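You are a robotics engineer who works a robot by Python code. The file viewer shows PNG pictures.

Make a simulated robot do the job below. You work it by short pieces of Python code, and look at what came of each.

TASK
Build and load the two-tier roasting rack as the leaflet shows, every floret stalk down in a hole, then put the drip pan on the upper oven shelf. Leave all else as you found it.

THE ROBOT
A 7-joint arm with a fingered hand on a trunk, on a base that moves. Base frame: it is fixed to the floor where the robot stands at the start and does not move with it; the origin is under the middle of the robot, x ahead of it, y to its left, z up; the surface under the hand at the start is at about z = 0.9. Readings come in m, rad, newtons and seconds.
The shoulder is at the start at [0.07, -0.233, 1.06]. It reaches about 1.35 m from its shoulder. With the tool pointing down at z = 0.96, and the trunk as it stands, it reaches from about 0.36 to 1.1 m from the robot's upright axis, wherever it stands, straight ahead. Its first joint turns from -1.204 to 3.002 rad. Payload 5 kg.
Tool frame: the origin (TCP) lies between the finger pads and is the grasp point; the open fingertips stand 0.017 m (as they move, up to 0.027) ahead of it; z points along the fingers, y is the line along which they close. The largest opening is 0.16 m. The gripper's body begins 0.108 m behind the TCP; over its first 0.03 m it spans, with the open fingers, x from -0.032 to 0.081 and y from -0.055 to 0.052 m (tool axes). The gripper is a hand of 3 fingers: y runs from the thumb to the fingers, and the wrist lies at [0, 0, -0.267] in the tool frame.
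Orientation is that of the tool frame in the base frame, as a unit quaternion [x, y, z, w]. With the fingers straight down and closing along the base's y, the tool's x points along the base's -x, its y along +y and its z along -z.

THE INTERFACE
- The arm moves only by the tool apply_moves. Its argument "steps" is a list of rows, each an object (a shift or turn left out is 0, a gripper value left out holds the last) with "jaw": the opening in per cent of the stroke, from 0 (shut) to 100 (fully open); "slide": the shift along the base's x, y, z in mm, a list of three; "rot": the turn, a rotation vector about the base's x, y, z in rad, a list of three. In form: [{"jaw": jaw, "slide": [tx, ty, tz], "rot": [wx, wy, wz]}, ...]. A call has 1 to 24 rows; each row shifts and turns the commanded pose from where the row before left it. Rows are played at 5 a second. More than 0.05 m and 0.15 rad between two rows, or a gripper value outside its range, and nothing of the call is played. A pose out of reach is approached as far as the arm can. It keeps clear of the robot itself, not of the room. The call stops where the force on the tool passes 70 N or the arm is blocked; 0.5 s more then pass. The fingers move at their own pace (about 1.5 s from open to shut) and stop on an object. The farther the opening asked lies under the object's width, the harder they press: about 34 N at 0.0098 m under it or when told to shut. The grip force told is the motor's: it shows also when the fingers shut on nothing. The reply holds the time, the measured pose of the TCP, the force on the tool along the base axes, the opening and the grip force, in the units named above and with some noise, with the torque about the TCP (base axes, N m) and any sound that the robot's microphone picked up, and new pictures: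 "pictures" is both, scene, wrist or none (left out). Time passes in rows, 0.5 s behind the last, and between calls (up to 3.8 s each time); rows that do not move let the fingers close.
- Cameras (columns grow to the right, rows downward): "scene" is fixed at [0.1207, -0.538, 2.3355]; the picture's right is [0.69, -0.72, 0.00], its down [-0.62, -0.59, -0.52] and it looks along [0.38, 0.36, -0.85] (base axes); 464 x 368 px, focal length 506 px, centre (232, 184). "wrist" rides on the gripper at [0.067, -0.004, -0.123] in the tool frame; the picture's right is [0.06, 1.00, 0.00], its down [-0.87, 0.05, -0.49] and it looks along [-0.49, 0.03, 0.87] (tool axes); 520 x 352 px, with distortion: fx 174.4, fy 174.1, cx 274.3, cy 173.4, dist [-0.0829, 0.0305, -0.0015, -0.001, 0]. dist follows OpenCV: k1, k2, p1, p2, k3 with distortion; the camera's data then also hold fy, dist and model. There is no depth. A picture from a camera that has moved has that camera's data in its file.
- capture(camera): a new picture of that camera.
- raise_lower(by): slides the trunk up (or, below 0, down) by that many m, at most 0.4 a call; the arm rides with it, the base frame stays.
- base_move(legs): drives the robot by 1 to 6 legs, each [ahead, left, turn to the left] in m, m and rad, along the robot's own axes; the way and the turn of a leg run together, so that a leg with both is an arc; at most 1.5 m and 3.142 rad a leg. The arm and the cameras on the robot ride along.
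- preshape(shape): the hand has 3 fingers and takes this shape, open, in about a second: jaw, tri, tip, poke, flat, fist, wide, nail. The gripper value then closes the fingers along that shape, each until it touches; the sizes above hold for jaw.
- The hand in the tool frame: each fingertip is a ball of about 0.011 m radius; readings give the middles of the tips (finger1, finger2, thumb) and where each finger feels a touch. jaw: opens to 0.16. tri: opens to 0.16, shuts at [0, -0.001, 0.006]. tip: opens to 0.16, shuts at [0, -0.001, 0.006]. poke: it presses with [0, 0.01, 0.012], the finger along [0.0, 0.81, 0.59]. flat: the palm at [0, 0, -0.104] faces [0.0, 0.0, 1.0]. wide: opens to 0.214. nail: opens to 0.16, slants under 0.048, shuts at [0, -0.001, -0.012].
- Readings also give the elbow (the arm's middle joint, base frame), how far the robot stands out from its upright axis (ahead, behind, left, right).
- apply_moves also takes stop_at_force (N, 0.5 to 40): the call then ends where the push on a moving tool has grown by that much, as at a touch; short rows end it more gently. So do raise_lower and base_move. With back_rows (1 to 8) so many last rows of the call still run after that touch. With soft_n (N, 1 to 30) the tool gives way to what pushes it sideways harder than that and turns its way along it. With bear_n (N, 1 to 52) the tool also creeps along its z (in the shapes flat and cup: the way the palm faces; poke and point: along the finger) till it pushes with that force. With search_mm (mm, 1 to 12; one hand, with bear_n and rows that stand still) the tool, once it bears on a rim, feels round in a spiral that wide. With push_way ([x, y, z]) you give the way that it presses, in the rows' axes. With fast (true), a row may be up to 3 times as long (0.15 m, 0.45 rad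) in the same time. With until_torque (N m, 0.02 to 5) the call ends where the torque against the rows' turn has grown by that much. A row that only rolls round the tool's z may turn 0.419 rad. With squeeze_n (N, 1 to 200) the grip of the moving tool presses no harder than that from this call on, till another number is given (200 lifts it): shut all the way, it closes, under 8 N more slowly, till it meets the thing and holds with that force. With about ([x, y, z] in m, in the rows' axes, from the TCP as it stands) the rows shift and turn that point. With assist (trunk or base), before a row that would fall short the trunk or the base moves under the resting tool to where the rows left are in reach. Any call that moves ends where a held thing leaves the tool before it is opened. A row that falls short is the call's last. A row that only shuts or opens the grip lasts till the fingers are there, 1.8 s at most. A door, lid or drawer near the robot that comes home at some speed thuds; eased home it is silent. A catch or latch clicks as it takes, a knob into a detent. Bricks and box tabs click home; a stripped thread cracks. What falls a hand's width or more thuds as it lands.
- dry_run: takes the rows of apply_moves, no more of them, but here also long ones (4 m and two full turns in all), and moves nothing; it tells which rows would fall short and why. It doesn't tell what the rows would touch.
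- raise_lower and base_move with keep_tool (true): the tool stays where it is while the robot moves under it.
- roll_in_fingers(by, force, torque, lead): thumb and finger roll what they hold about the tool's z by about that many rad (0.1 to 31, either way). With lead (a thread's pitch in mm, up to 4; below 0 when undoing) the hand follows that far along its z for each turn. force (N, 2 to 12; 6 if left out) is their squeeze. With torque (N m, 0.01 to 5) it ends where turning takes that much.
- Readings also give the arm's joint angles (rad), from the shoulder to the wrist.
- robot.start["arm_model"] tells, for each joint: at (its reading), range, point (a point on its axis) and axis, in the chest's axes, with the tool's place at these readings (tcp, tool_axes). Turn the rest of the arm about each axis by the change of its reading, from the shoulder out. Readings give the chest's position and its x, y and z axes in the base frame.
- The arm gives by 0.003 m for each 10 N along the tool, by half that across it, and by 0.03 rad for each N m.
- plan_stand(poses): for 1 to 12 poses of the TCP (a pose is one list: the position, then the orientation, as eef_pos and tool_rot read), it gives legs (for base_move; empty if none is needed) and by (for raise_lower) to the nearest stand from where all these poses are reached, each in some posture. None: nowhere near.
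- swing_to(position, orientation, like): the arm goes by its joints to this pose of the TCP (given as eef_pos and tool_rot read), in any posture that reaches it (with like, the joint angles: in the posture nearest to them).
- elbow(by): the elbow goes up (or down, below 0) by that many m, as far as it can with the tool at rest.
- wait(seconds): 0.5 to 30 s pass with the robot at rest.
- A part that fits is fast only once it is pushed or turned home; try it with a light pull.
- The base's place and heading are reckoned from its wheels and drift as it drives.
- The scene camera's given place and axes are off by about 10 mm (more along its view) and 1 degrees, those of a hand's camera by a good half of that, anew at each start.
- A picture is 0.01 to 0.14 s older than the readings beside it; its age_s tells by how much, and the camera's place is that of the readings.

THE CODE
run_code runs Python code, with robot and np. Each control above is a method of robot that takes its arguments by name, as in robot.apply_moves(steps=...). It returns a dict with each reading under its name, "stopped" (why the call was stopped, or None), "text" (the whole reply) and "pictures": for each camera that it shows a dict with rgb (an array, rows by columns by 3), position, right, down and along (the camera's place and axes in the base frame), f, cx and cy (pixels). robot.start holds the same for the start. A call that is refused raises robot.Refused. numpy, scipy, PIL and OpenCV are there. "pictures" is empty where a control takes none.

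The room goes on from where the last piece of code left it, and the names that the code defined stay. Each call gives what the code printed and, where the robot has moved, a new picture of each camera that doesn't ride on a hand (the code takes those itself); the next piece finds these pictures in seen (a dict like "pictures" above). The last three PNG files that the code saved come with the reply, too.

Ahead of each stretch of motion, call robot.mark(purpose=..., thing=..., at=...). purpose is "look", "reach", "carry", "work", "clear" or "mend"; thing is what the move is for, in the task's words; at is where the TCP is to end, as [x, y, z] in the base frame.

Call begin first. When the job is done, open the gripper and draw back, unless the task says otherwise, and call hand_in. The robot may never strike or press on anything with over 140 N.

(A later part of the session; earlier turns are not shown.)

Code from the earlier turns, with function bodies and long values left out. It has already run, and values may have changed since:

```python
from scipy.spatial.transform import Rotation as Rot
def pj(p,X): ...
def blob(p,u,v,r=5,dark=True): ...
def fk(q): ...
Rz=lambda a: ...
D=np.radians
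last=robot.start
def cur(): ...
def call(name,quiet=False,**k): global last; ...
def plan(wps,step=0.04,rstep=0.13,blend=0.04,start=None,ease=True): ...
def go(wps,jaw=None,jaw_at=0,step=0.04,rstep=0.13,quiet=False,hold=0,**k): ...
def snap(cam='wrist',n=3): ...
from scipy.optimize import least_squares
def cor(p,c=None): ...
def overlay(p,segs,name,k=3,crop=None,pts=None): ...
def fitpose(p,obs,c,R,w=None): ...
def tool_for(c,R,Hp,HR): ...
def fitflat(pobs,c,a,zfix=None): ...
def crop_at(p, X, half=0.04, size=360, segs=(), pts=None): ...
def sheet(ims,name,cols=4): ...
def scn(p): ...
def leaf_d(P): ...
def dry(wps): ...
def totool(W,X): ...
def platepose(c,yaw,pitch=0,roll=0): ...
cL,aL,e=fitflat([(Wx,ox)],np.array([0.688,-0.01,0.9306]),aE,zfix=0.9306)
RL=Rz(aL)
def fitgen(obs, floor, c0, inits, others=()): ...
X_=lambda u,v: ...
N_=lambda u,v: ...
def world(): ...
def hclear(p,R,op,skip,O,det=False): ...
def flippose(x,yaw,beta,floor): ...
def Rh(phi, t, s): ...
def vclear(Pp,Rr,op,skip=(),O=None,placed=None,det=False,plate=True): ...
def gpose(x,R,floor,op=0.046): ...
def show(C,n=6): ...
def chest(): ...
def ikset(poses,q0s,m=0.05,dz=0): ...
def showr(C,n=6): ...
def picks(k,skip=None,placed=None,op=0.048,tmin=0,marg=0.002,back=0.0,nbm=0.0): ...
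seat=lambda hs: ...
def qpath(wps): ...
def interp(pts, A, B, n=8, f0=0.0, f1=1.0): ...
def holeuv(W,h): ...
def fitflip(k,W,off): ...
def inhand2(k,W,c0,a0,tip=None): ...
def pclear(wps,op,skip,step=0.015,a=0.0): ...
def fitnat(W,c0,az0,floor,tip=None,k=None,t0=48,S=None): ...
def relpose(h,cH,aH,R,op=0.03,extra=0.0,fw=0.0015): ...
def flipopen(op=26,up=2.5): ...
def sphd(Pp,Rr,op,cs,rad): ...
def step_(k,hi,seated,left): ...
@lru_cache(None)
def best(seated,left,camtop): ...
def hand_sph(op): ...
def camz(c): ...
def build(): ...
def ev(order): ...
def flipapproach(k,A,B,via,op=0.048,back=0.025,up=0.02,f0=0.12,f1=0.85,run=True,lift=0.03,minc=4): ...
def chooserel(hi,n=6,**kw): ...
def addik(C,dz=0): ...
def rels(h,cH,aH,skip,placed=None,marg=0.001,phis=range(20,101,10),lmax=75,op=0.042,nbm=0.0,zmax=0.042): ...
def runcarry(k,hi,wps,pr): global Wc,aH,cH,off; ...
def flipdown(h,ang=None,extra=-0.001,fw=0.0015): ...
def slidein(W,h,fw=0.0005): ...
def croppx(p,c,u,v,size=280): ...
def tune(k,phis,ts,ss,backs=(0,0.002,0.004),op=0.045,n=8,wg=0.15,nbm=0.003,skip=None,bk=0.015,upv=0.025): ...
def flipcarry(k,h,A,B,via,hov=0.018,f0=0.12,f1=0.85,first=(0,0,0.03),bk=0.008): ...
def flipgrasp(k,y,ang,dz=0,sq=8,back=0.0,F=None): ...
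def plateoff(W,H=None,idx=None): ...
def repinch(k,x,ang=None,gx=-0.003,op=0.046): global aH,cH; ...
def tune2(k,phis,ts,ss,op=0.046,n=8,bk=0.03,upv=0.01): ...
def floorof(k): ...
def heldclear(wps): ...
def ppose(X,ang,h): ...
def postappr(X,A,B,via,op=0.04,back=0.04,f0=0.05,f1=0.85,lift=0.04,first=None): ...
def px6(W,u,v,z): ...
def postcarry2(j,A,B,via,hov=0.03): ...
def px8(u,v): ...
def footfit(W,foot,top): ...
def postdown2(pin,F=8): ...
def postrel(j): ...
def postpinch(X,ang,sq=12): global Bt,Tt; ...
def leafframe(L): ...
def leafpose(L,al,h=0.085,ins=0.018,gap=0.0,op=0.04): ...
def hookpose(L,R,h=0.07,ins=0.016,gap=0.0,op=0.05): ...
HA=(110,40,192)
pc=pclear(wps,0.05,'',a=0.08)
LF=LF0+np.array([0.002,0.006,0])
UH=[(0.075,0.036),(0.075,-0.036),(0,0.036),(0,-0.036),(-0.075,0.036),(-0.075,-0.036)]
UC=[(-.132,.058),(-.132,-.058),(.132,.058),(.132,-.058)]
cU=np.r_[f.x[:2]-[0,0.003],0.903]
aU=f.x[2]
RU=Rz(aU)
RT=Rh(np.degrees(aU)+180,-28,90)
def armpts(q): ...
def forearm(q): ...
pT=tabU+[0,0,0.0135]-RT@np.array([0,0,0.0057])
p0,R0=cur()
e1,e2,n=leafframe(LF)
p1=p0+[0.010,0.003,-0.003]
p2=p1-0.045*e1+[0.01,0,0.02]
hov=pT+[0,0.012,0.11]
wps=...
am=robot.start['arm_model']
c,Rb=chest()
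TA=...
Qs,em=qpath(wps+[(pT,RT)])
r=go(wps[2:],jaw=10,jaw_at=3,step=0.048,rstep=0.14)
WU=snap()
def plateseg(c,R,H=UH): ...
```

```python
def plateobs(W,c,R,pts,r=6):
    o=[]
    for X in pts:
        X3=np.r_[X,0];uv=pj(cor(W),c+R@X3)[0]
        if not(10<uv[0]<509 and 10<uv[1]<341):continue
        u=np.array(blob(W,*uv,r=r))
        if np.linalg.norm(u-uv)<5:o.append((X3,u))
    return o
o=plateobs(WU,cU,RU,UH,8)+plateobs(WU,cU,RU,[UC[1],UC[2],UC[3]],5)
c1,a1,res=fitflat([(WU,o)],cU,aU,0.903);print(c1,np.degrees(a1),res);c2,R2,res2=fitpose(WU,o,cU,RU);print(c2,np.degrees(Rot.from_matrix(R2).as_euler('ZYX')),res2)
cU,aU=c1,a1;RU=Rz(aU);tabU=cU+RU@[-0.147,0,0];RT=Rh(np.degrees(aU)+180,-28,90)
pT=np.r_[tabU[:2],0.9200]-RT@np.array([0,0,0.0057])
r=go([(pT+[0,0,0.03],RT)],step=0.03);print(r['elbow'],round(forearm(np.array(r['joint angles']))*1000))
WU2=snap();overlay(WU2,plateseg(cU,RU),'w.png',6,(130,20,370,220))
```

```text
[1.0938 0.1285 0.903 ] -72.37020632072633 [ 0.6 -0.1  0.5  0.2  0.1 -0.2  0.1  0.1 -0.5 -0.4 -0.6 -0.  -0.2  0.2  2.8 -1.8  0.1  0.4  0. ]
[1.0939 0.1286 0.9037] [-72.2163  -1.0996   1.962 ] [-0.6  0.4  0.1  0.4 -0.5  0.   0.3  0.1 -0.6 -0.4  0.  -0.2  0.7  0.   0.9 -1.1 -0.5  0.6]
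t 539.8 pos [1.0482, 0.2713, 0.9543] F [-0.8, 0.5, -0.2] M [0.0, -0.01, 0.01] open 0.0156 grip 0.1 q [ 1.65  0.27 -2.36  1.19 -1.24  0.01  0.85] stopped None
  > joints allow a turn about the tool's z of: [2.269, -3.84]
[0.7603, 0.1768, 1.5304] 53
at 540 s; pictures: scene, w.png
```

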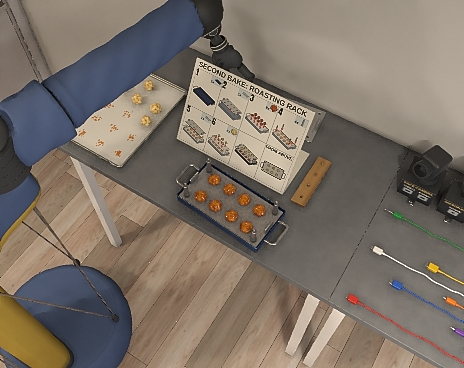

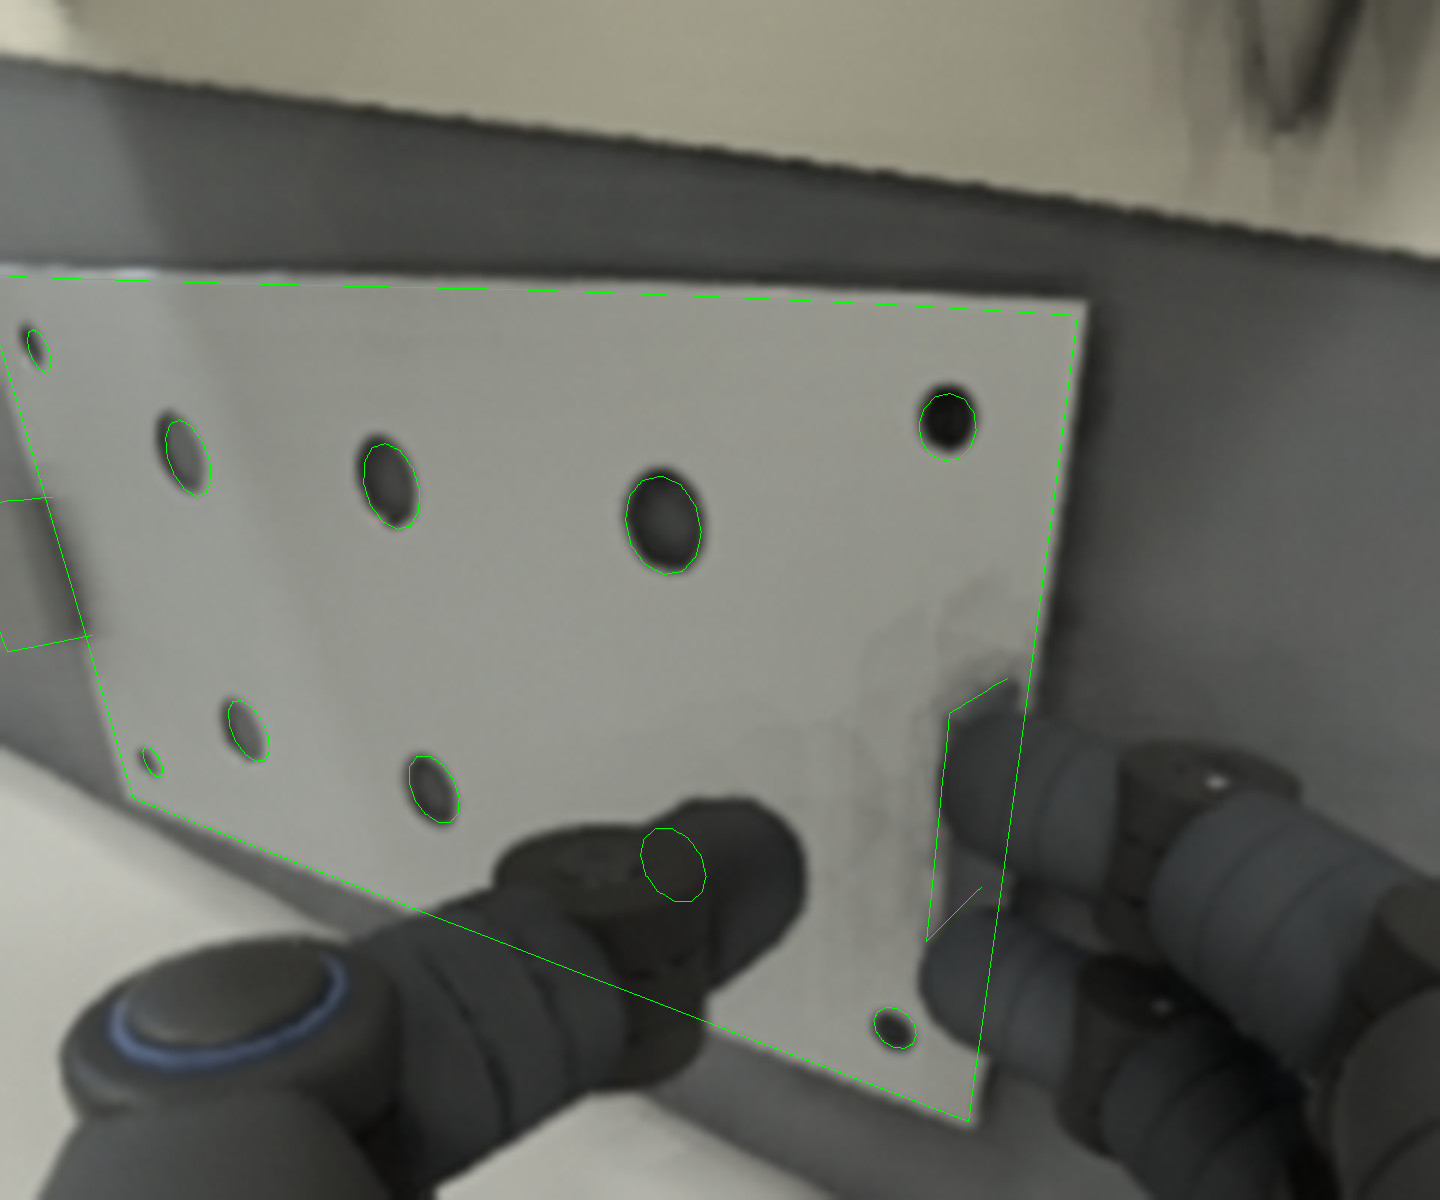

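```python
o=plateobs(WU2,cU,RU,UH[:4]+[UH[5]],10)+plateobs(WU2,cU,RU,[UC[1],UC[2],UC[3]],6)
c1,a1,res=fitflat([(WU2,o)],cU,aU,0.903);print(c1,np.degrees(a1),res)
cU,aU=c1,a1;RU=Rz(aU);tabU=cU+RU@[-0.148,0,0];RT=Rh(np.degrees(aU)+180,-28,90);pT=np.r_[tabU[:2],0.9195]-RT@np.array([0,0,0.0057])
r=go([(pT+[0,0,0.016],RT),(pT,RT)],step=0.006,stop_at_force=5);print(cur()[0]-pT)
assert cur()[0][2]-pT[2]<0.004
dz=-(cur()[0][2]-pT[2]+0.0022)*1000
r=call('apply_moves',steps=[{'jaw':0,'slide':[0,0,dz/2]},{'jaw':0,'slide':[0,0,dz/2]}]+[{'jaw':0}]*10,squeeze_n=200);print(r['fingertips'])
WU3=snap();overlay(WU3,plateseg(cU,RU),'w.png',5,(100,20,370,240))
```

```text
[1.0928 0.1273 0.903 ] -72.45421802846343 [ 1.1 -0.8  1.5  0.1  0.2 -1.1  0.5  0.  -0.8 -0.2 -0.7  0.3  1.   0.1  0. ]
t 542.1 pos [1.0482, 0.2686, 0.9235] F [0.4, -0.5, 2.5] M [0.0, 0.02, -0.04] open 0.0153 grip 0.1 q [ 1.59  0.28 -2.32  1.14 -1.25 -0.04  0.82] stopped stopped in row 6: the force on the tool changed by as much as was asked; the commanded pose now lies on the row's line, as far along as the tool got
  > touch: [[0.0148, 0.0224, 0.0156], [-0.0152, 0.023, 0.0153], -]
  > joints allow a turn about the tool's z of: [2.269, -3.84]
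  > stopped in row 6: the force on the tool changed by as much as was asked; the commanded pose now lies on the row's line, as far along as the tool got
[ 0.0008 -0.0023 -0.001 ]
t 545.9 pos [1.0484, 0.2699, 0.9222] F [-1.4, 1.0, 0.5] M [0.52, 0.16, 0.01] open 0.0054 grip 34.0 q [ 1.59  0.29 -2.31  1.15 -1.24 -0.03  0.82] stopped None
  > mean force: [-0.76, -0.54, -0.13]
  > touch: [[0.0153, 0.0081, 0.0172], [-0.0148, 0.0091, 0.0169], [0.0007, -0.0041, -0.0007]]
  > joints allow a turn about the tool's z of: [2.269, -3.84]
[[0.0154, 0.0129, 0.0057], [-0.0153, 0.0126, 0.006], [0.0, -0.0118, 0.004]]
at 546 s; pictures: scene, w.png
```

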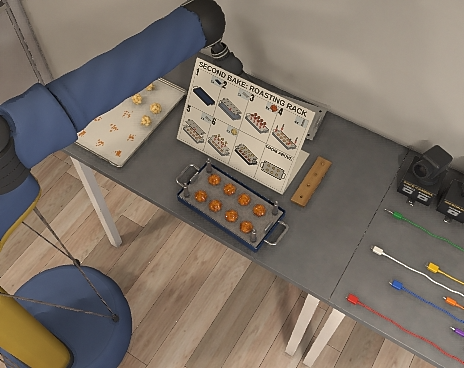

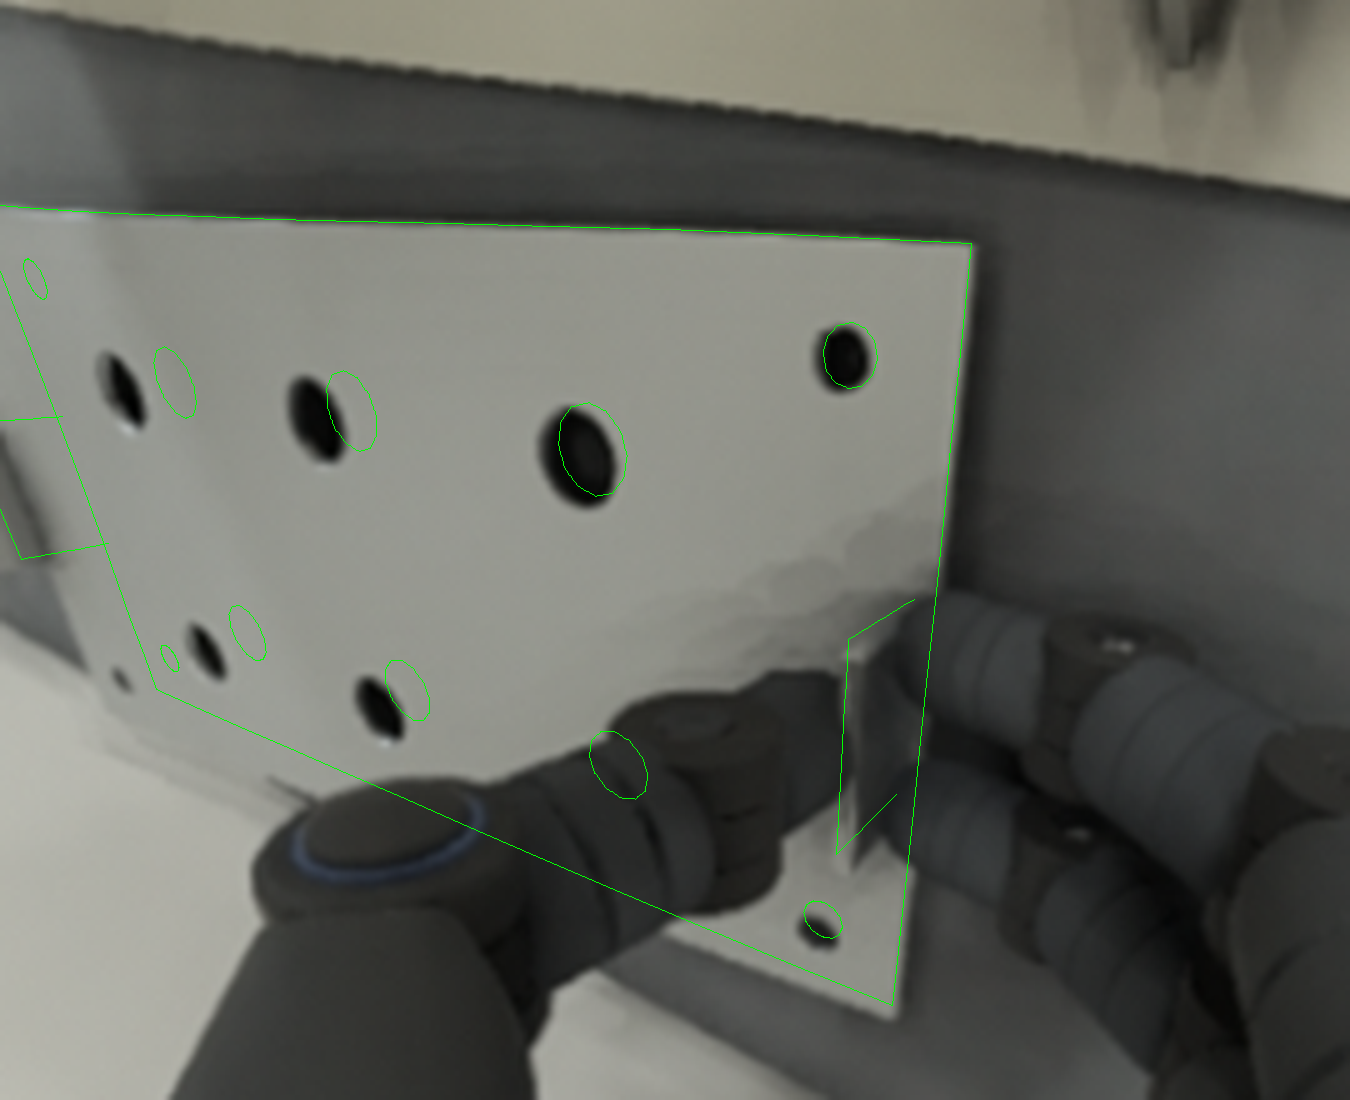

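```python
ob=lambda L:[(np.r_[X,0],np.array([100+(u+.5)/5-.5,20+(v+.5)/5-.5])) for X,(u,v) in L]
o=ob([(UH[5],(579,456)),(UH[3],(316,420)),(UH[1],(121,391)),(UH[2],(380,709)),(UH[0],(207,651)),(UC[1],(842,359)),(UC[0],(819,932)),(UC[2],(122,680))])
c2,R2,res=fitpose(WU3,o,cU,RU);print(c2,np.degrees(Rot.from_matrix(R2).as_euler('ZYX')),res)
Hp=totool(WU3,c2);HR=WU3['R'].T@R2
robot.mark(purpose='carry',thing='upper plate',at=[0.67,0.14,1.01])
r=call('apply_moves',steps=[{'slide':[0,0,3]},{'slide':[0,0,6]},{'slide':[0,0,10]},{'slide':[0,0,10]},{'slide':[0,0,5]},{'slide':[0,0,0]},{'slide':[0,0,0]}])
def platefit(W,show=True,crop=(80,20,370,240)):
    global Hp,HR
    c=W['tcp']+W['R']@Hp;R=W['R']@HR;pc=cor(W)
    for it,tol in enumerate((9,3)):
        o=[]
        for X,rr in [(UH[5],11),(UH[3],10),(UH[1],9),(UH[2],8),(UH[0],7),(UC[1],8),(UC[0],6),(UC[2],4)]:
            X3=np.r_[X,0];uv=pj(pc,c+R@X3)[0];g=np.asarray(W['rgb'],float).mean(2);u0,v0=int(round(uv[0])),int(round(uv[1]));w=g[v0-rr:v0+rr+1,u0-rr:u0+rr+1];b=np.median(np.r_[w[0],w[-1],w[:,0],w[:,-1]])
            if np.abs(w-b).max()<15: continue
            u=np.array(blob(W,*uv,r=rr,dark=(b-w.min()>w.max()-b)))
            if np.linalg.norm(u-uv)<tol:o.append((X3,u))
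        c,R,res=fitpose(W,o,c,R)
    print('plate',c,'yaw,pitch,roll',np.round(np.degrees(Rot.from_matrix(R).as_euler('ZYX')),2),'n',len(o),'res',np.abs(res).max())
    Hp=totool(W,c);HR=W['R'].T@R
    if show:overlay(W,plateseg(c,R),'w.png',5,crop)
    return c,R
W=snap();c2,R2=platefit(W)
```

```text
[1.0934 0.1288 0.9128] [-72.1804  -2.8431   0.1926] [-1.   0.3  0.   0.1  0.4  0.2 -0.1 -0.3 -0.2  0.1  0.6 -0.1  0.2 -0.2 -0.1 -0.2]
t 547.6 pos [1.0476, 0.2714, 0.9578] F [-0.2, -0.5, -2.2] M [0.44, 0.15, 0.02] open 0.0047 grip 33.7 q [ 1.63  0.3  -2.3   1.19 -1.28 -0.03  0.82] stopped None
  > mean force: [0.06, -0.16, -3.0]
  > touch: [[0.0118, 0.0082, 0.0163], [-0.017, 0.004, 0.0101], [0.0003, -0.0055, 0.0015]]
  > joints allow a turn about the tool's z of: [2.269, -3.84]
plate [1.0928 0.1277 0.9456] yaw,pitch,roll [-71.78  -2.33   0.42] n 8 res 0.8
at 548 s; pictures: scene, w.png
```

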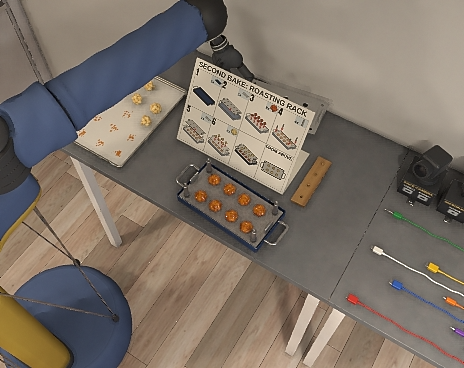

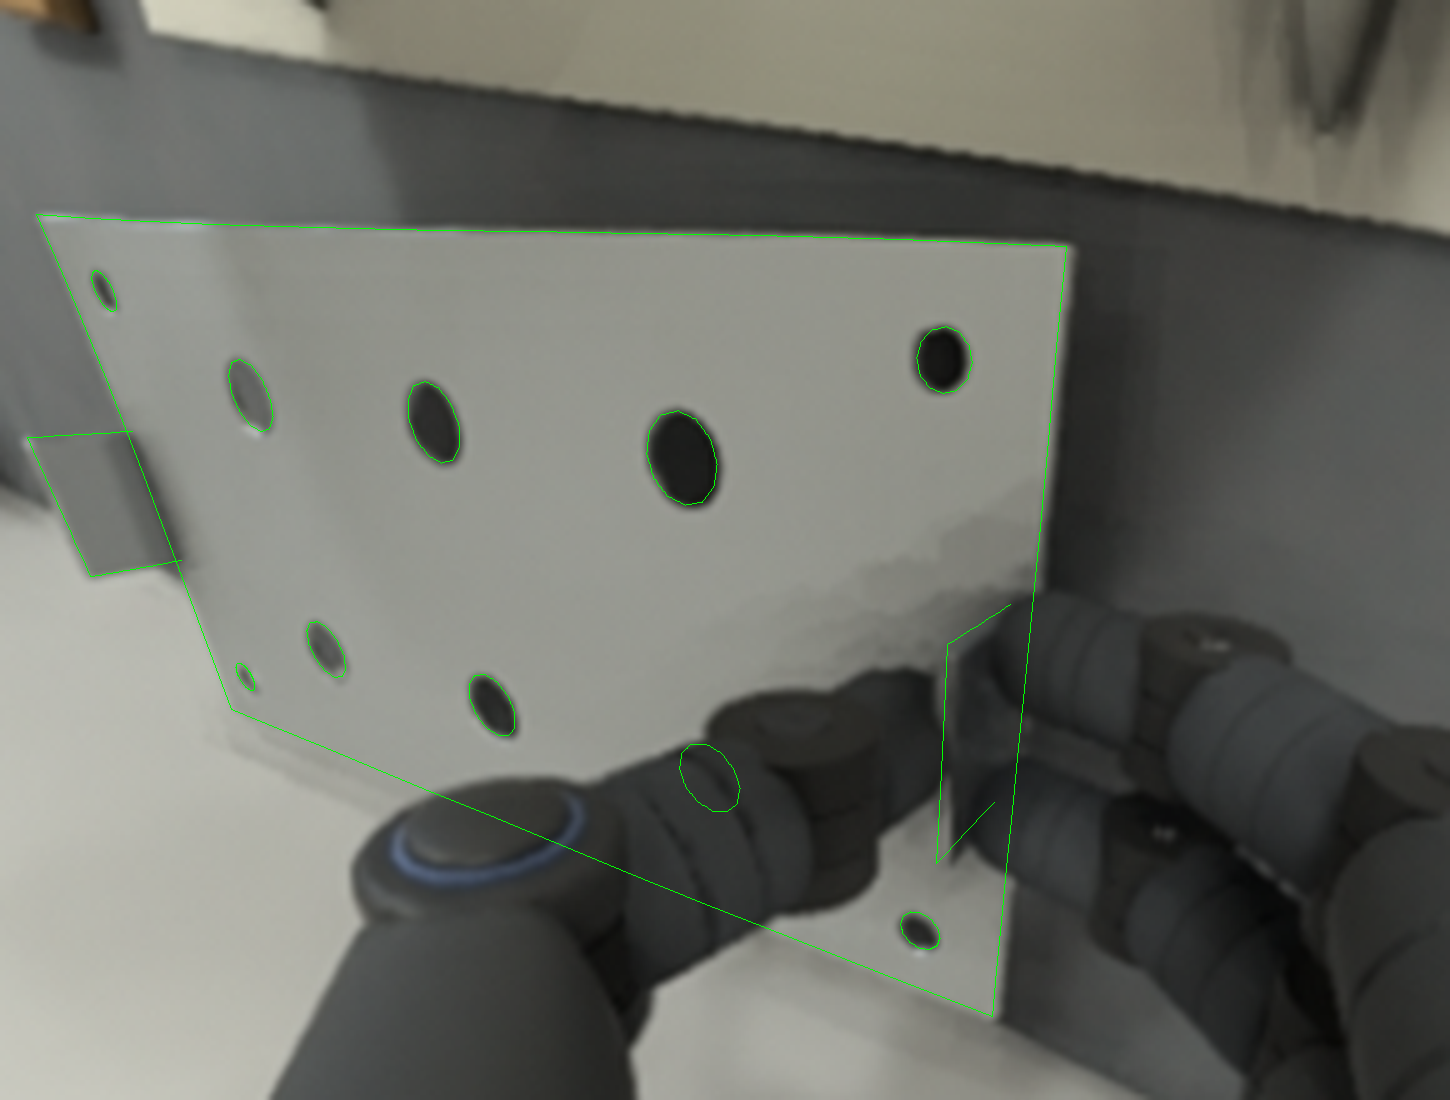

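```python
cL=cL+np.array([-0.0008,0.0005,0])
def ppl(c,yaw,pitch=-2.0,roll=0): return platepose(np.array(c),D(yaw),D(pitch),D(roll))
yU=-71.8;yL=np.degrees(aL)
way=[((1.092,0.128,1.05),yU),((1.075,0.122,1.19),yU),((1.04,0.11,1.215),yU-1),((0.86,0.05,1.215),yU-6),((0.76,0.012,1.18),yL+2),((cL[0]+0.01,cL[1],1.10),yL),((cL[0],cL[1],1.028),yL)]
wps=[ppl(c,y) for c,y in way]
def platepts(p,R):
    g=np.array([(x,y,0) for x in np.linspace(-.152,.152,9) for y in np.linspace(-.076,.076,7)]);return p+R@Hp+g@(R@HR).T
pl=plan(wps,0.015,0.1,ease=False);print('plate-leaf',min(leaf_d(platepts(p,R)).min() for p,R,s in pl),pclear(wps,0.005,''))
Qs,em=qpath(wps);print(em,min(forearm(q) for q in Qs));print(np.round(Qs[::3],2));print(dry(wps))
```

```text
plate-leaf 0.0348676209483896 {'floor': (35, 0), 'leaf': (34, 50), 'obs': (39, 98), 'nb': (86, 98)}
1.339148826032978e-05 0.04978182224050844
[[ 1.58  0.33 -2.19  1.16 -1.35 -0.11  0.77]
 [ 1.75  0.35 -2.23  1.27 -1.4  -0.    0.8 ]
 [ 1.94  0.35 -2.31  1.4  -1.41  0.14  0.82]
 [ 2.09  0.41 -2.37  1.66 -1.41  0.19  0.99]
 [ 2.18  0.5  -2.39  1.96 -1.4   0.17  1.21]
 [ 2.18  0.59 -2.41  2.19 -1.4   0.11  1.43]
 [ 2.03  0.64 -2.41  2.3  -1.4  -0.05  1.6 ]]
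every row is in reach
at 548 s; pictures: scene
```

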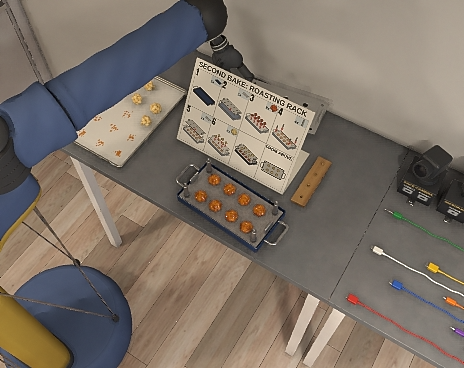

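```python
r=go(wps[:2],step=0.03,rstep=0.08)
W=snap();c2,R2=platefit(W,show=False)
assert platepts(*cur())[:,2].min()>1.165 and last['grip_force']>30
wps=[ppl(c,y) for c,y in way]
r=go(wps[2:],step=0.03,rstep=0.08)
W=snap();WH=W
try: c2,R2=platefit(W,show=False)
except Exception as e: print(e)
c2=W['tcp']+W['R']@Hp;R2=W['R']@HR
PINS=[cL+RL@[sx*.132,sy*.058,0] for sx,sy in[(-1,1),(-1,-1),(1,1),(1,-1)]]
overlay(W,plateseg(c2,R2)+[[p+[0,0,0.058],p+[0,0,0.072]] for p in PINS],'w.png',5,(80,20,370,240))
Sn=snap('scene',4);SnC=scn(Sn);overlay(SnC,plateseg(c2,R2)[:1],'s.png',9,(165,135,300,255),pts=[p+[0,0,0.072] for p in PINS])
```

```text
t 550.4 pos [1.0316, 0.2634, 1.2033] F [0.1, 0.3, -3.0] M [0.51, 0.16, -0.01] open 0.0038 grip 34.3 q [ 1.99  0.34 -2.35  1.43 -1.4   0.18  0.84] stopped None
  > touch: [[0.0162, 0.0046, 0.0123], [-0.0157, 0.0051, 0.012], [0.0003, -0.0061, -0.0006]]
  > joints allow a turn about the tool's z of: [2.094, -3.84]
plate [1.0734 0.1183 1.1856] yaw,pitch,roll [-72.95  -0.3    2.38] n 7 res 1.2
t 554.7 pos [0.6683, 0.1383, 1.0418] F [-0.5, 0.3, -3.6] M [0.54, 0.07, 0.03] open 0.0045 grip 34.2 q [ 1.94  0.53 -2.5   2.25 -1.31 -0.09  1.63] stopped None
  > touch: [[0.0148, 0.0049, 0.0122], [-0.0156, 0.0053, 0.012], [0.0, -0.0057, -0.0007]]
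  > joints allow a turn about the tool's z of: [1.396, -4.538]
plate [ 0.6877 -0.0086  1.0298] yaw,pitch,roll [-82.75  -2.21  -2.47] n 8 res 1.8
at 555 s; pictures: scene, w.png, s.png
```

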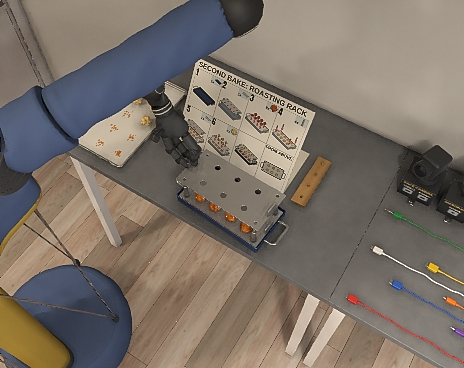

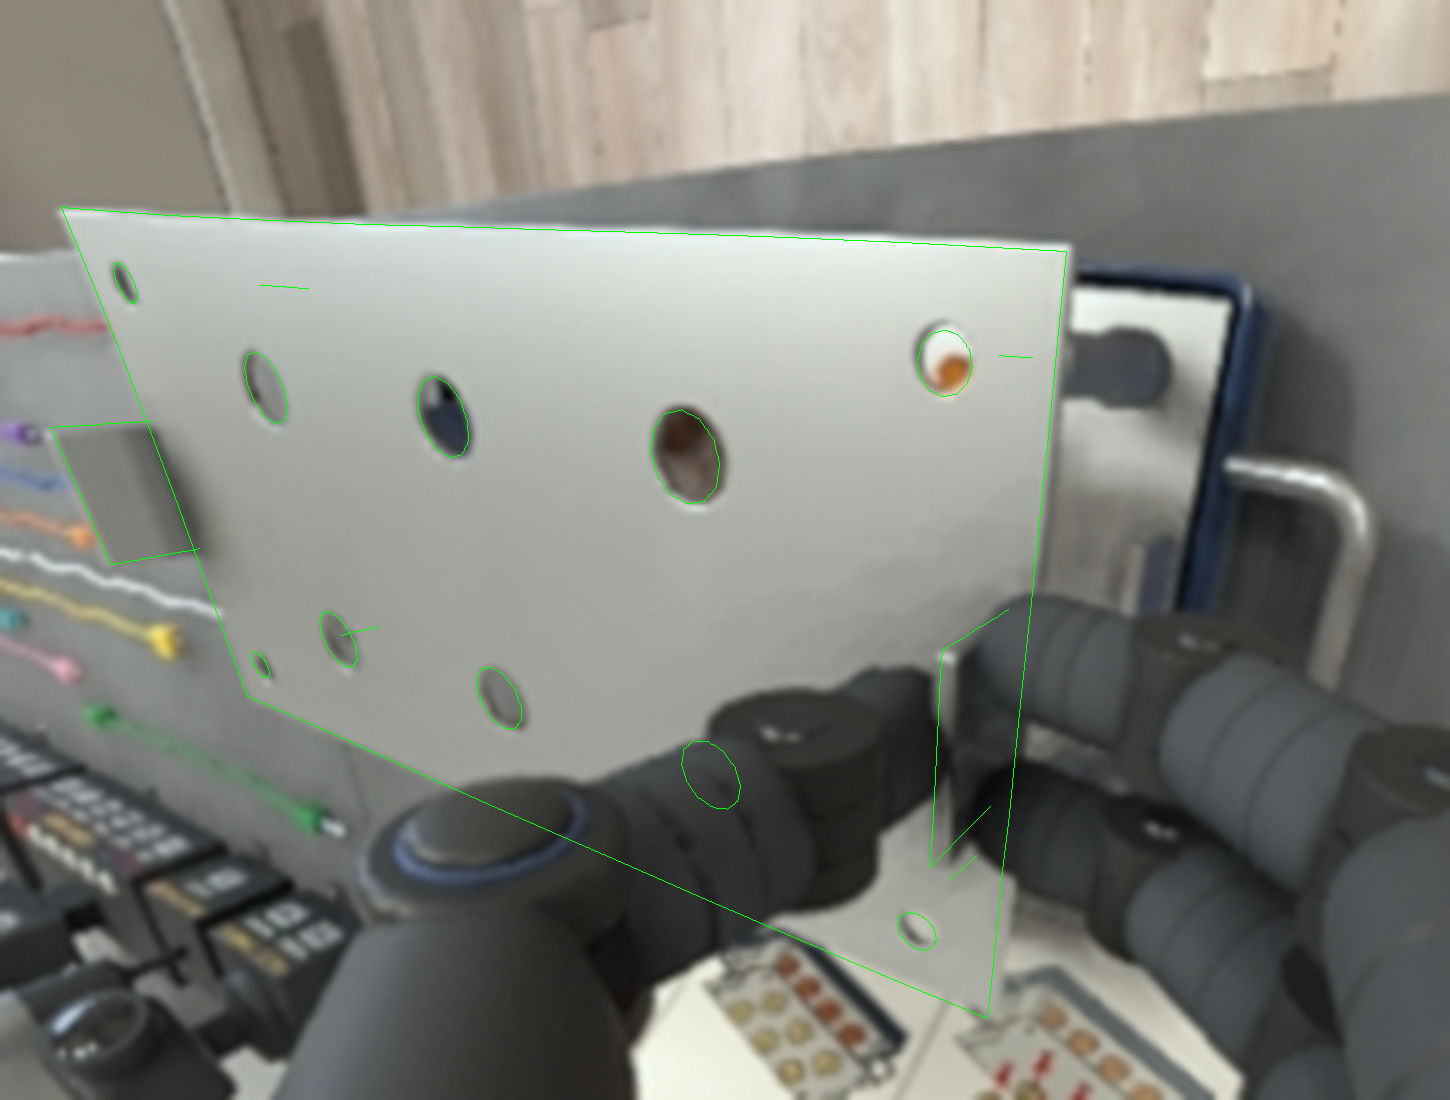

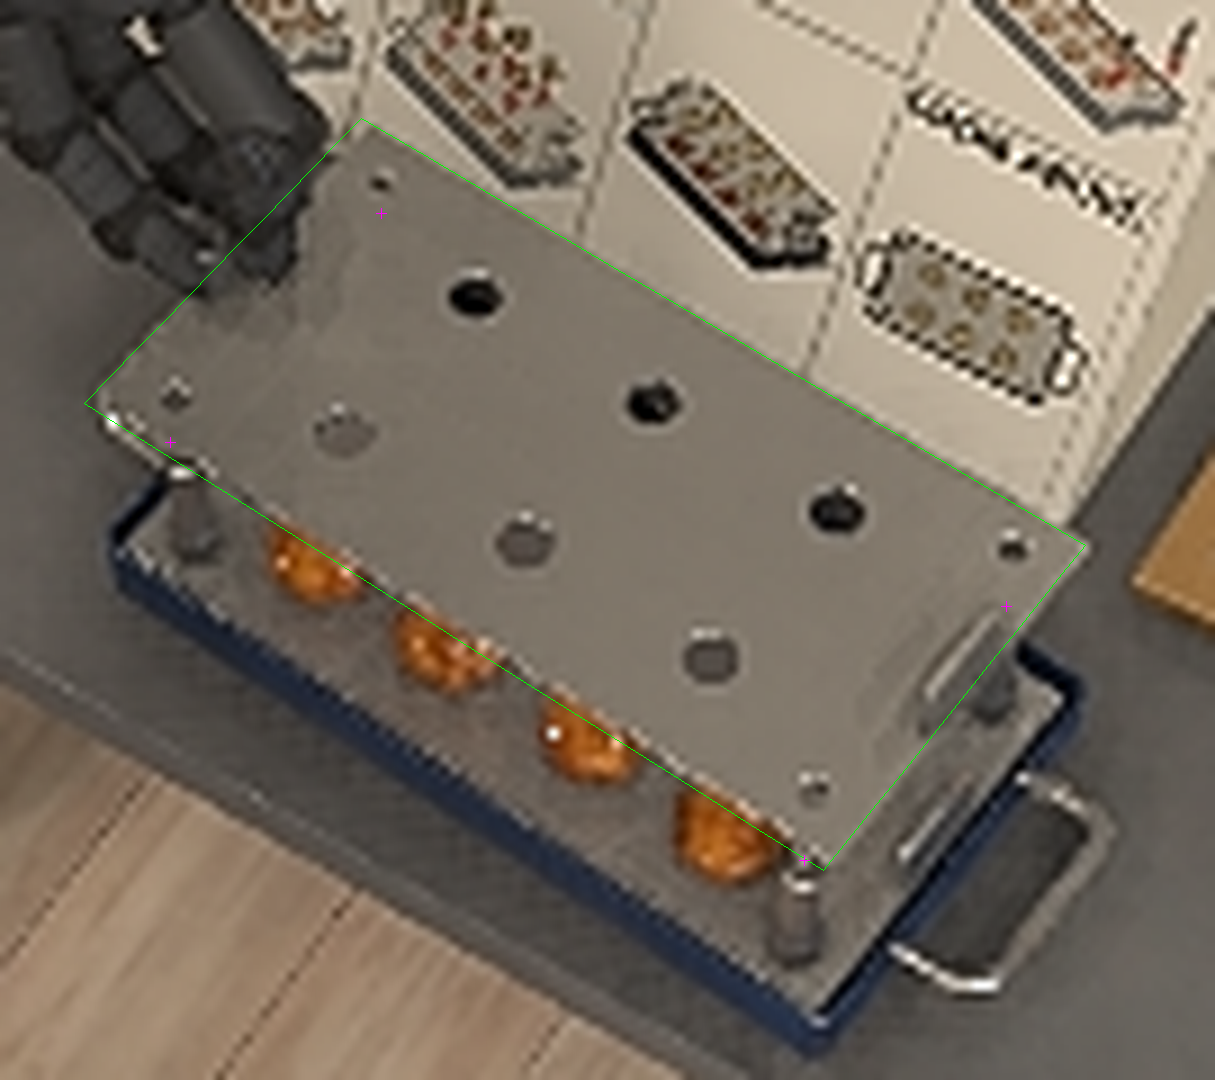

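```python
w5=lambda u,v:np.array([80+(u+.5)/5-.5,20+(v+.5)/5-.5]);s9=lambda u,v:np.array([165+(u+.5)/9-.5,135+(v+.5)/9-.5])
ow=[(np.r_[X,0],w5(*uv)) for X,uv in [(UC[1],(945,357)),(UH[5],(689,455)),(UH[3],(445,416)),(UH[1],(266,387)),(UC[3],(124,283)),(UH[2],(501,697)),(UH[0],(339,639)),(UC[2],(262,666)),(UC[0],(917,931))]]
os_=[(np.r_[X,0],s9(*uv)) for X,uv in [(UC[0],(380,181)),(UC[1],(175,398)),(UC[2],(1013,548)),(UC[3],(813,789)),(UH[4],(475,297)),(UH[5],(345,433)),(UH[2],(653,403)),(UH[3],(525,543)),(UH[0],(837,511)),(UH[1],(711,659))]]
rk=[(np.r_[UC[1],0],s9(195,540)),(np.r_[UC[3],0],s9(795,943)),(np.r_[UC[2],0],s9(990,699)),(np.r_[UC[1],.058],s9(183,464)),(np.r_[UC[3],.058],s9(802,878))]
rw=[(np.r_[UC[1],0],w5(1135,368))]
c3,R3,res=fitpose(WH,ow,c2,R2);print('wrist only',c3,np.round(np.degrees(Rot.from_matrix(R3).as_euler('ZYX')),2),res)
def joint(W,S,ow,os_,rk,rw,c,R):
    pc=cor(W)
    def r(x):
        Rr=Rot.from_rotvec(x[3:6]).as_matrix()@R;d=x[6:8];cl=cL+[x[8],x[9],0];Rl=Rz(aL+x[10])
        return np.concatenate([(pj(pc,x[:3]+Rr@X)[0]-uv)/0.5 for X,uv in ow]+[(pj(S,x[:3]+Rr@X)[0]+d-uv)/0.25 for X,uv in os_]+[(pj(S,cl+Rl@X)[0]+d-uv)/0.3 for X,uv in rk]+[(pj(pc,cl+Rl@X)[0]-uv)/0.8 for X,uv in rw]+[x[8:11]/[0.004,0.004,0.01]])
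    f=least_squares(r,np.r_[c,np.zeros(8)],x_scale=[1e-3]*6+[1,1]+[1e-3]*3);x=f.x;Rr=Rot.from_rotvec(x[3:6]).as_matrix()@R
    print('plate',x[:3],np.round(np.degrees(Rot.from_matrix(Rr).as_euler('ZYX')),2),'scene px',x[6:8],'rack',cL+[x[8],x[9],0],np.degrees(aL+x[10]));print(np.round(f.fun,1))
    return x[:3],Rr,cL+[x[8],x[9],0],aL+x[10],x[6:8]
c3,R3,cR,aR,dS=joint(WH,SnC,ow,os_,rk,rw,c3,R3)
```

```text
wrist only [ 0.6872 -0.0081  1.0298] [-82.57  -2.22  -2.45] [ 0.3  0.3 -0.6 -0.1 -0.3 -0.   0.1  0.1  0.4 -0.  -0.3  0.1 -0.   0.1 -0.2 -0.2  0.5 -0.3]
plate [ 0.6876 -0.0087  1.0292] [-82.54  -2.55  -2.88] scene px [ 1.0818 -0.2476] rack [ 0.6853 -0.0099  0.9306] -83.14100806577
[ 0.4  1.2 -1.   0.1 -0.6  0.4 -0.3  0.7 -0.5  0.5  0.1 -0.1  0.3  0.3 -0.3 -0.3  1.6 -2.3  1.  -2.2 -2.2 -0.3  2.1  0.2  1.1  3.6 -0.3 -1.  -0.5
  1.  -0.3 -1.3 -0.7  1.1 -0.3 -0.9 -0.8  0.1 -1.   0.1  1.5  2.   1.5  1.3 -1.8 -2.6  1.  -1.4  1.1 -0.7 -0.2  0.5 -0.3]
at 555 s; pictures: none, as the robot has not moved
```

```python
Hp=totool(WH,c3);HR=WH['R'].T@R3
def endpose(xy,z,yaw,pitch,roll=0):
    # midpoint of the two left corner holes at (xy,z)
    R=Rz(yaw)@Rot.from_euler('YX',[D(pitch),D(roll)]).as_matrix();return tool_for(np.r_[xy,z]+R@[0.132,0,0],R,Hp,HR)
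mL=(cR+Rz(aR)@[-0.132,0,0])[:2]
p,R=endpose(mL,1.0105,aR,-1.5)
r=go([(p,R)],step=0.006,rstep=0.02,stop_at_force=3,hold=1);print(cur()[0]-p,np.degrees(Rot.from_matrix(cur()[1]@R.T).as_rotvec()))
W=snap(n=5);WH=W;c2=W['tcp']+W['R']@Hp;R2=W['R']@HR;PINR=[cR+Rz(aR)@np.r_[X,0] for X in UC]
overlay(W,[[p+[0,0,0.058],p+[0,0,0.072]] for p in PINR],'w.png',5,(80,20,370,240))
Sn=snap('scene',6);SnC=scn(Sn);overlay(SnC,[],'s.png',9,(165,135,300,255))
sheet([crop_at(W,c2+R2@np.r_[X,0],0.018,360)['rgb'] for X in UC],'c.png',4)
```

```text
t 555.8 pos [0.6666, 0.139, 1.0296] F [0.0, -0.4, -3.0] M [0.58, 0.1, -0.03] open 0.004 grip 34.2 q [ 1.92  0.55 -2.51  2.27 -1.3  -0.17  1.68] stopped None
  > touch: [[0.0147, 0.0048, 0.0132], [-0.0156, 0.0052, 0.0127], [0.0001, -0.0057, -0.0006]]
  > joints allow a turn about the tool's z of: [1.222, -4.538]
[0.     0.002  0.0003] [-0.0413 -0.059   0.3861]
at 556 s; pictures: scene, w.png, s.png, c.png
```

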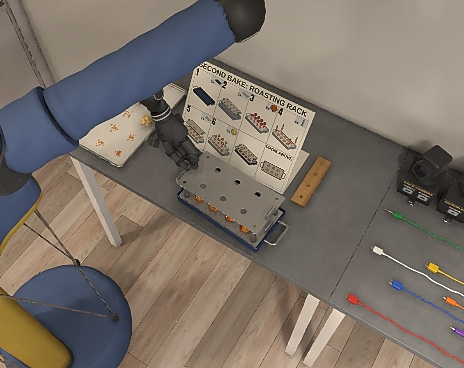

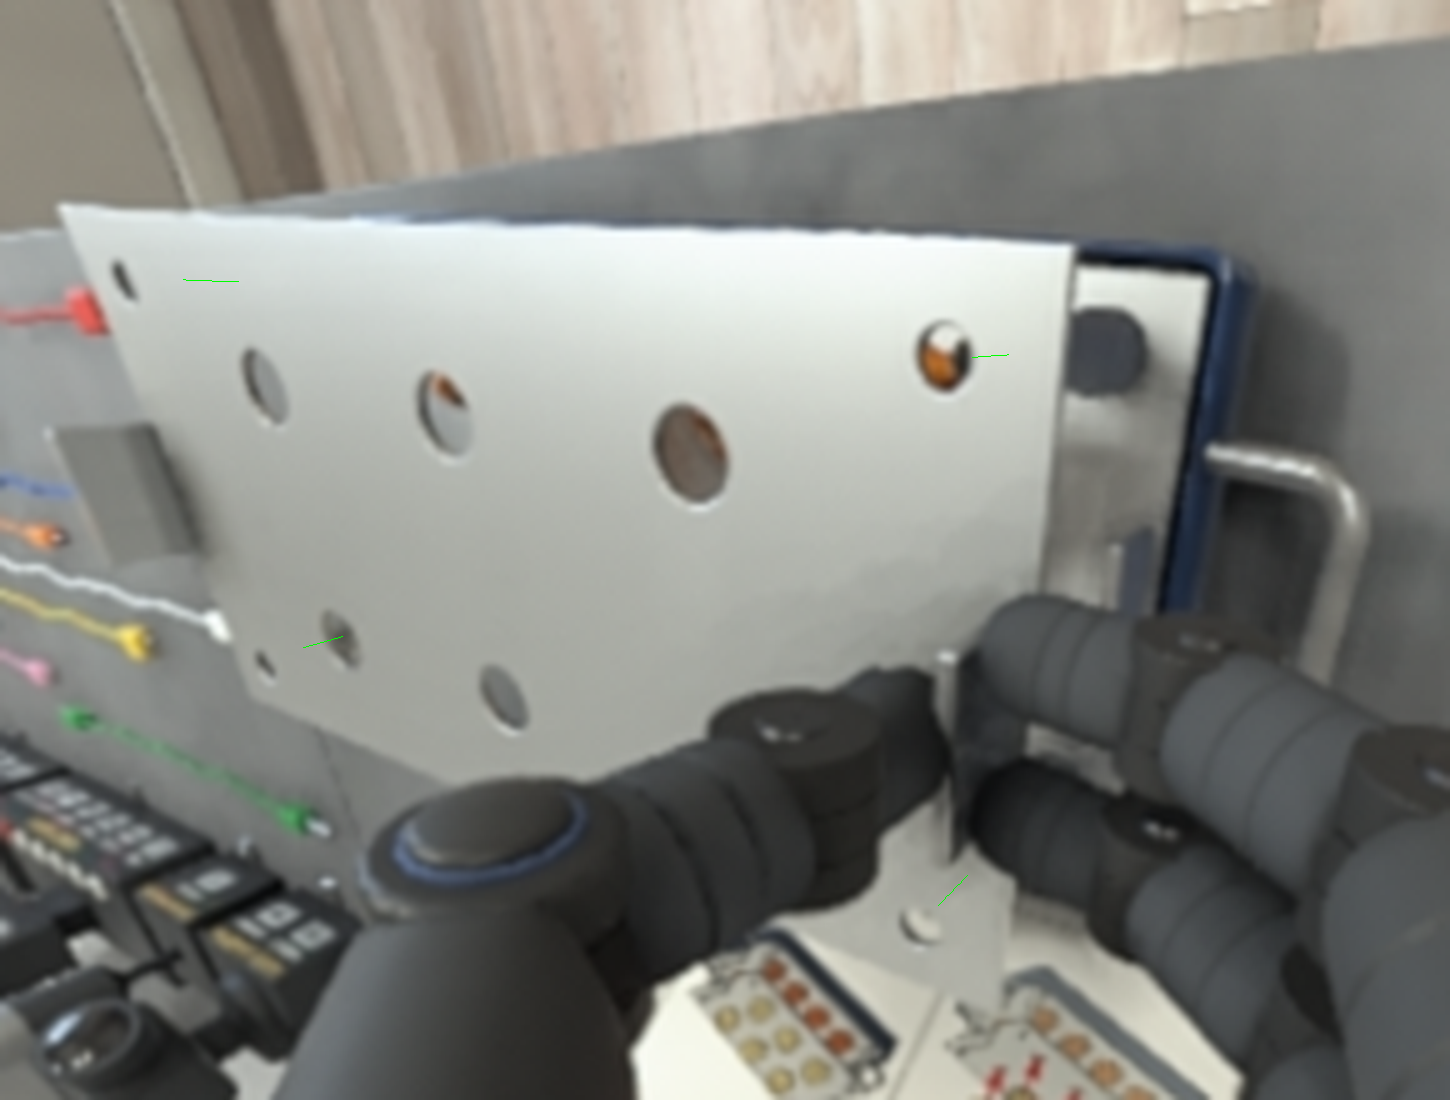

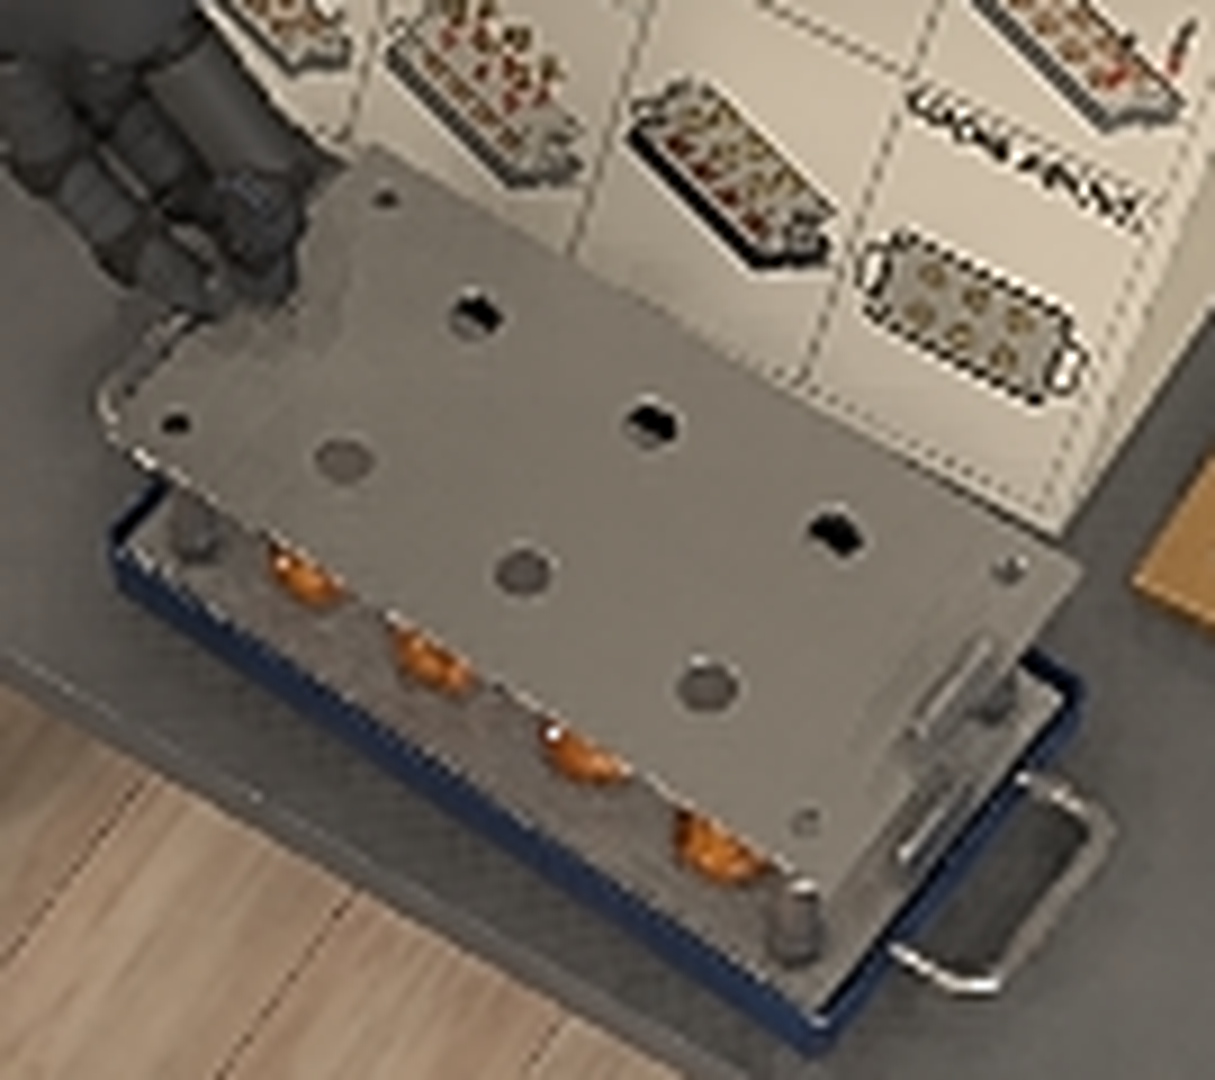

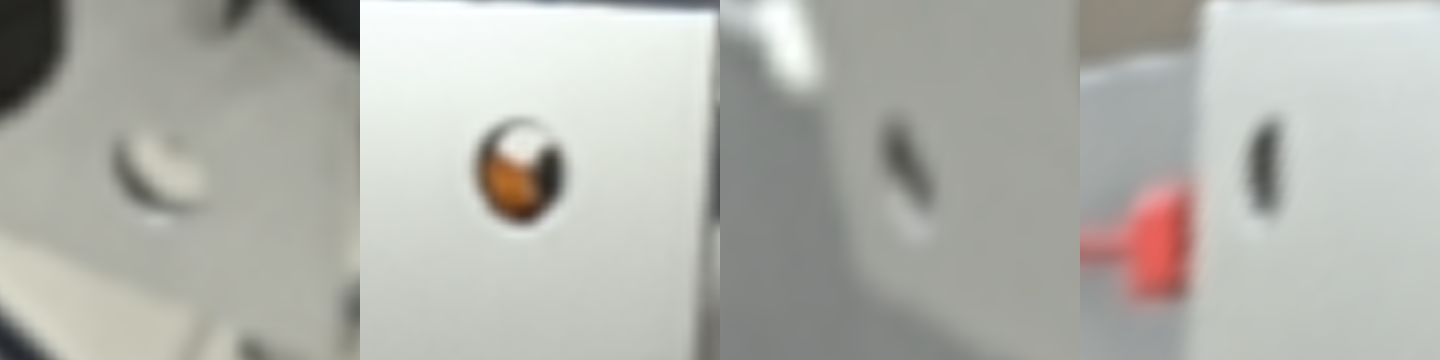

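```python
ow=[(np.r_[X,0],w5(*uv)) for X,uv in [(UC[1],(945,356)),(UH[5],(691,453)),(UH[3],(446,413)),(UH[1],(265,385)),(UC[3],(123,279)),(UH[2],(504,697)),(UH[0],(341,639)),(UC[2],(264,664)),(UC[0],(921,928))]]
os_=[(np.r_[X,0],s9(*uv)) for X,uv in [(UC[0],(384,198)),(UC[1],(176,424)),(UC[2],(1009,570)),(UC[3],(806,820)),(UH[4],(476,318)),(UH[5],(344,459)),(UH[2],(651,425)),(UH[3],(522,572)),(UH[0],(834,536)),(UH[1],(708,687))]]
rw=[(np.r_[UC[1],0],w5(1107,353)),(np.r_[UC[1],0.067],w5(976,364))]
c3,R3,cR,aR,dS=joint(WH,SnC,ow,os_,rk,rw,c2,R2)
Hp=totool(WH,c3);HR=WH['R'].T@R3;PINR=[cR+Rz(aR)@np.r_[X,0] for X in UC]
print([np.round((c3+R3@np.r_[X,0]-p)*1000,1) for X,p in zip(UC,PINR)])
```

```text
plate [ 0.6862 -0.01    1.0133] [-82.8   -1.65  -0.17] scene px [ 0.8467 -0.6449] rack [ 0.6854 -0.0115  0.9306] -83.36328093861287
[ 1.1  1.1 -1.1  0.4 -0.6  1.2  0.   1.1 -0.7  1.7 -0.3 -0.7 -0.1 -0.1 -0.8  0.1  1.1 -2.6 -0.6 -2.  -1.7 -0.8  1.3  1.8  1.6  4.  -0.9 -1.2  0.1
  0.7 -0.4 -0.9 -0.1  0.3 -0.8 -0.8 -1.2  0.7 -0.4 -0.8  1.5  2.   1.9  1.4 -1.2 -3.5  1.  -1.4  1.  -0.8  0.6 -1.5 -0.1  0.2 -0.7]
[array([-0.6,  1.8, 78.8]), array([-0.4,  0.7, 79.1]), array([ 2. ,  2.2, 86.4]), array([ 2.1,  1.1, 86.7])]
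at 556 s; pictures: none, as the robot has not moved
```

```python
mL=(cR+Rz(aR)@[-0.132,0,0])[:2]
p,R=endpose(mL,1.008,aR,-1.6)
r=go([(p,R)],step=0.003,rstep=0.01,quiet=True,hold=1);e=p-cur()[0];ev_=Rot.from_matrix(R@cur()[1].T).as_rotvec();print(e,np.degrees(ev_))
pd,R=endpose(mL,0.992,aR,-1.6)
r=go([(pd,R)],step=0.002,rstep=0.01,stop_at_force=2.5)
W=snap(n=5);c2=W['tcp']+W['R']@Hp;R2=W['R']@HR;print([np.round((c2+R2@np.r_[X,0]-p)*1000,1) for X,p in zip(UC,PINR)])
sheet([crop_at(W,c2+R2@np.r_[X,0],0.018,360)['rgb'] for X in UC],'c.png',4)
Sn=snap('scene',6);SnC=scn(Sn);overlay(SnC,[],'s.png',9,(165,135,300,255))
```

```text
[0.     0.0005 0.0016] [ 0.1701 -0.022  -0.0009]
t 559.3 pos [0.6683, 0.1384, 1.0105] F [-0.4, 0.3, -3.1] M [0.46, 0.02, -0.02] open 0.0044 grip 34.2 q [ 1.89  0.54 -2.51  2.24 -1.29 -0.18  1.68] stopped None
  > touch: [[0.0147, 0.0037, 0.01], [-0.0153, 0.0041, 0.0098], [-0.0001, -0.005, 0.0008]]
  > joints allow a turn about the tool's z of: [1.222, -4.538]
[array([ 1. ,  0.2, 59.7]), array([ 0.9,  1. , 60.1]), array([-0.8,  0.1, 67.8]), array([-0.9,  0.9, 68.2])]
at 559 s; pictures: scene, c.png, s.png
```

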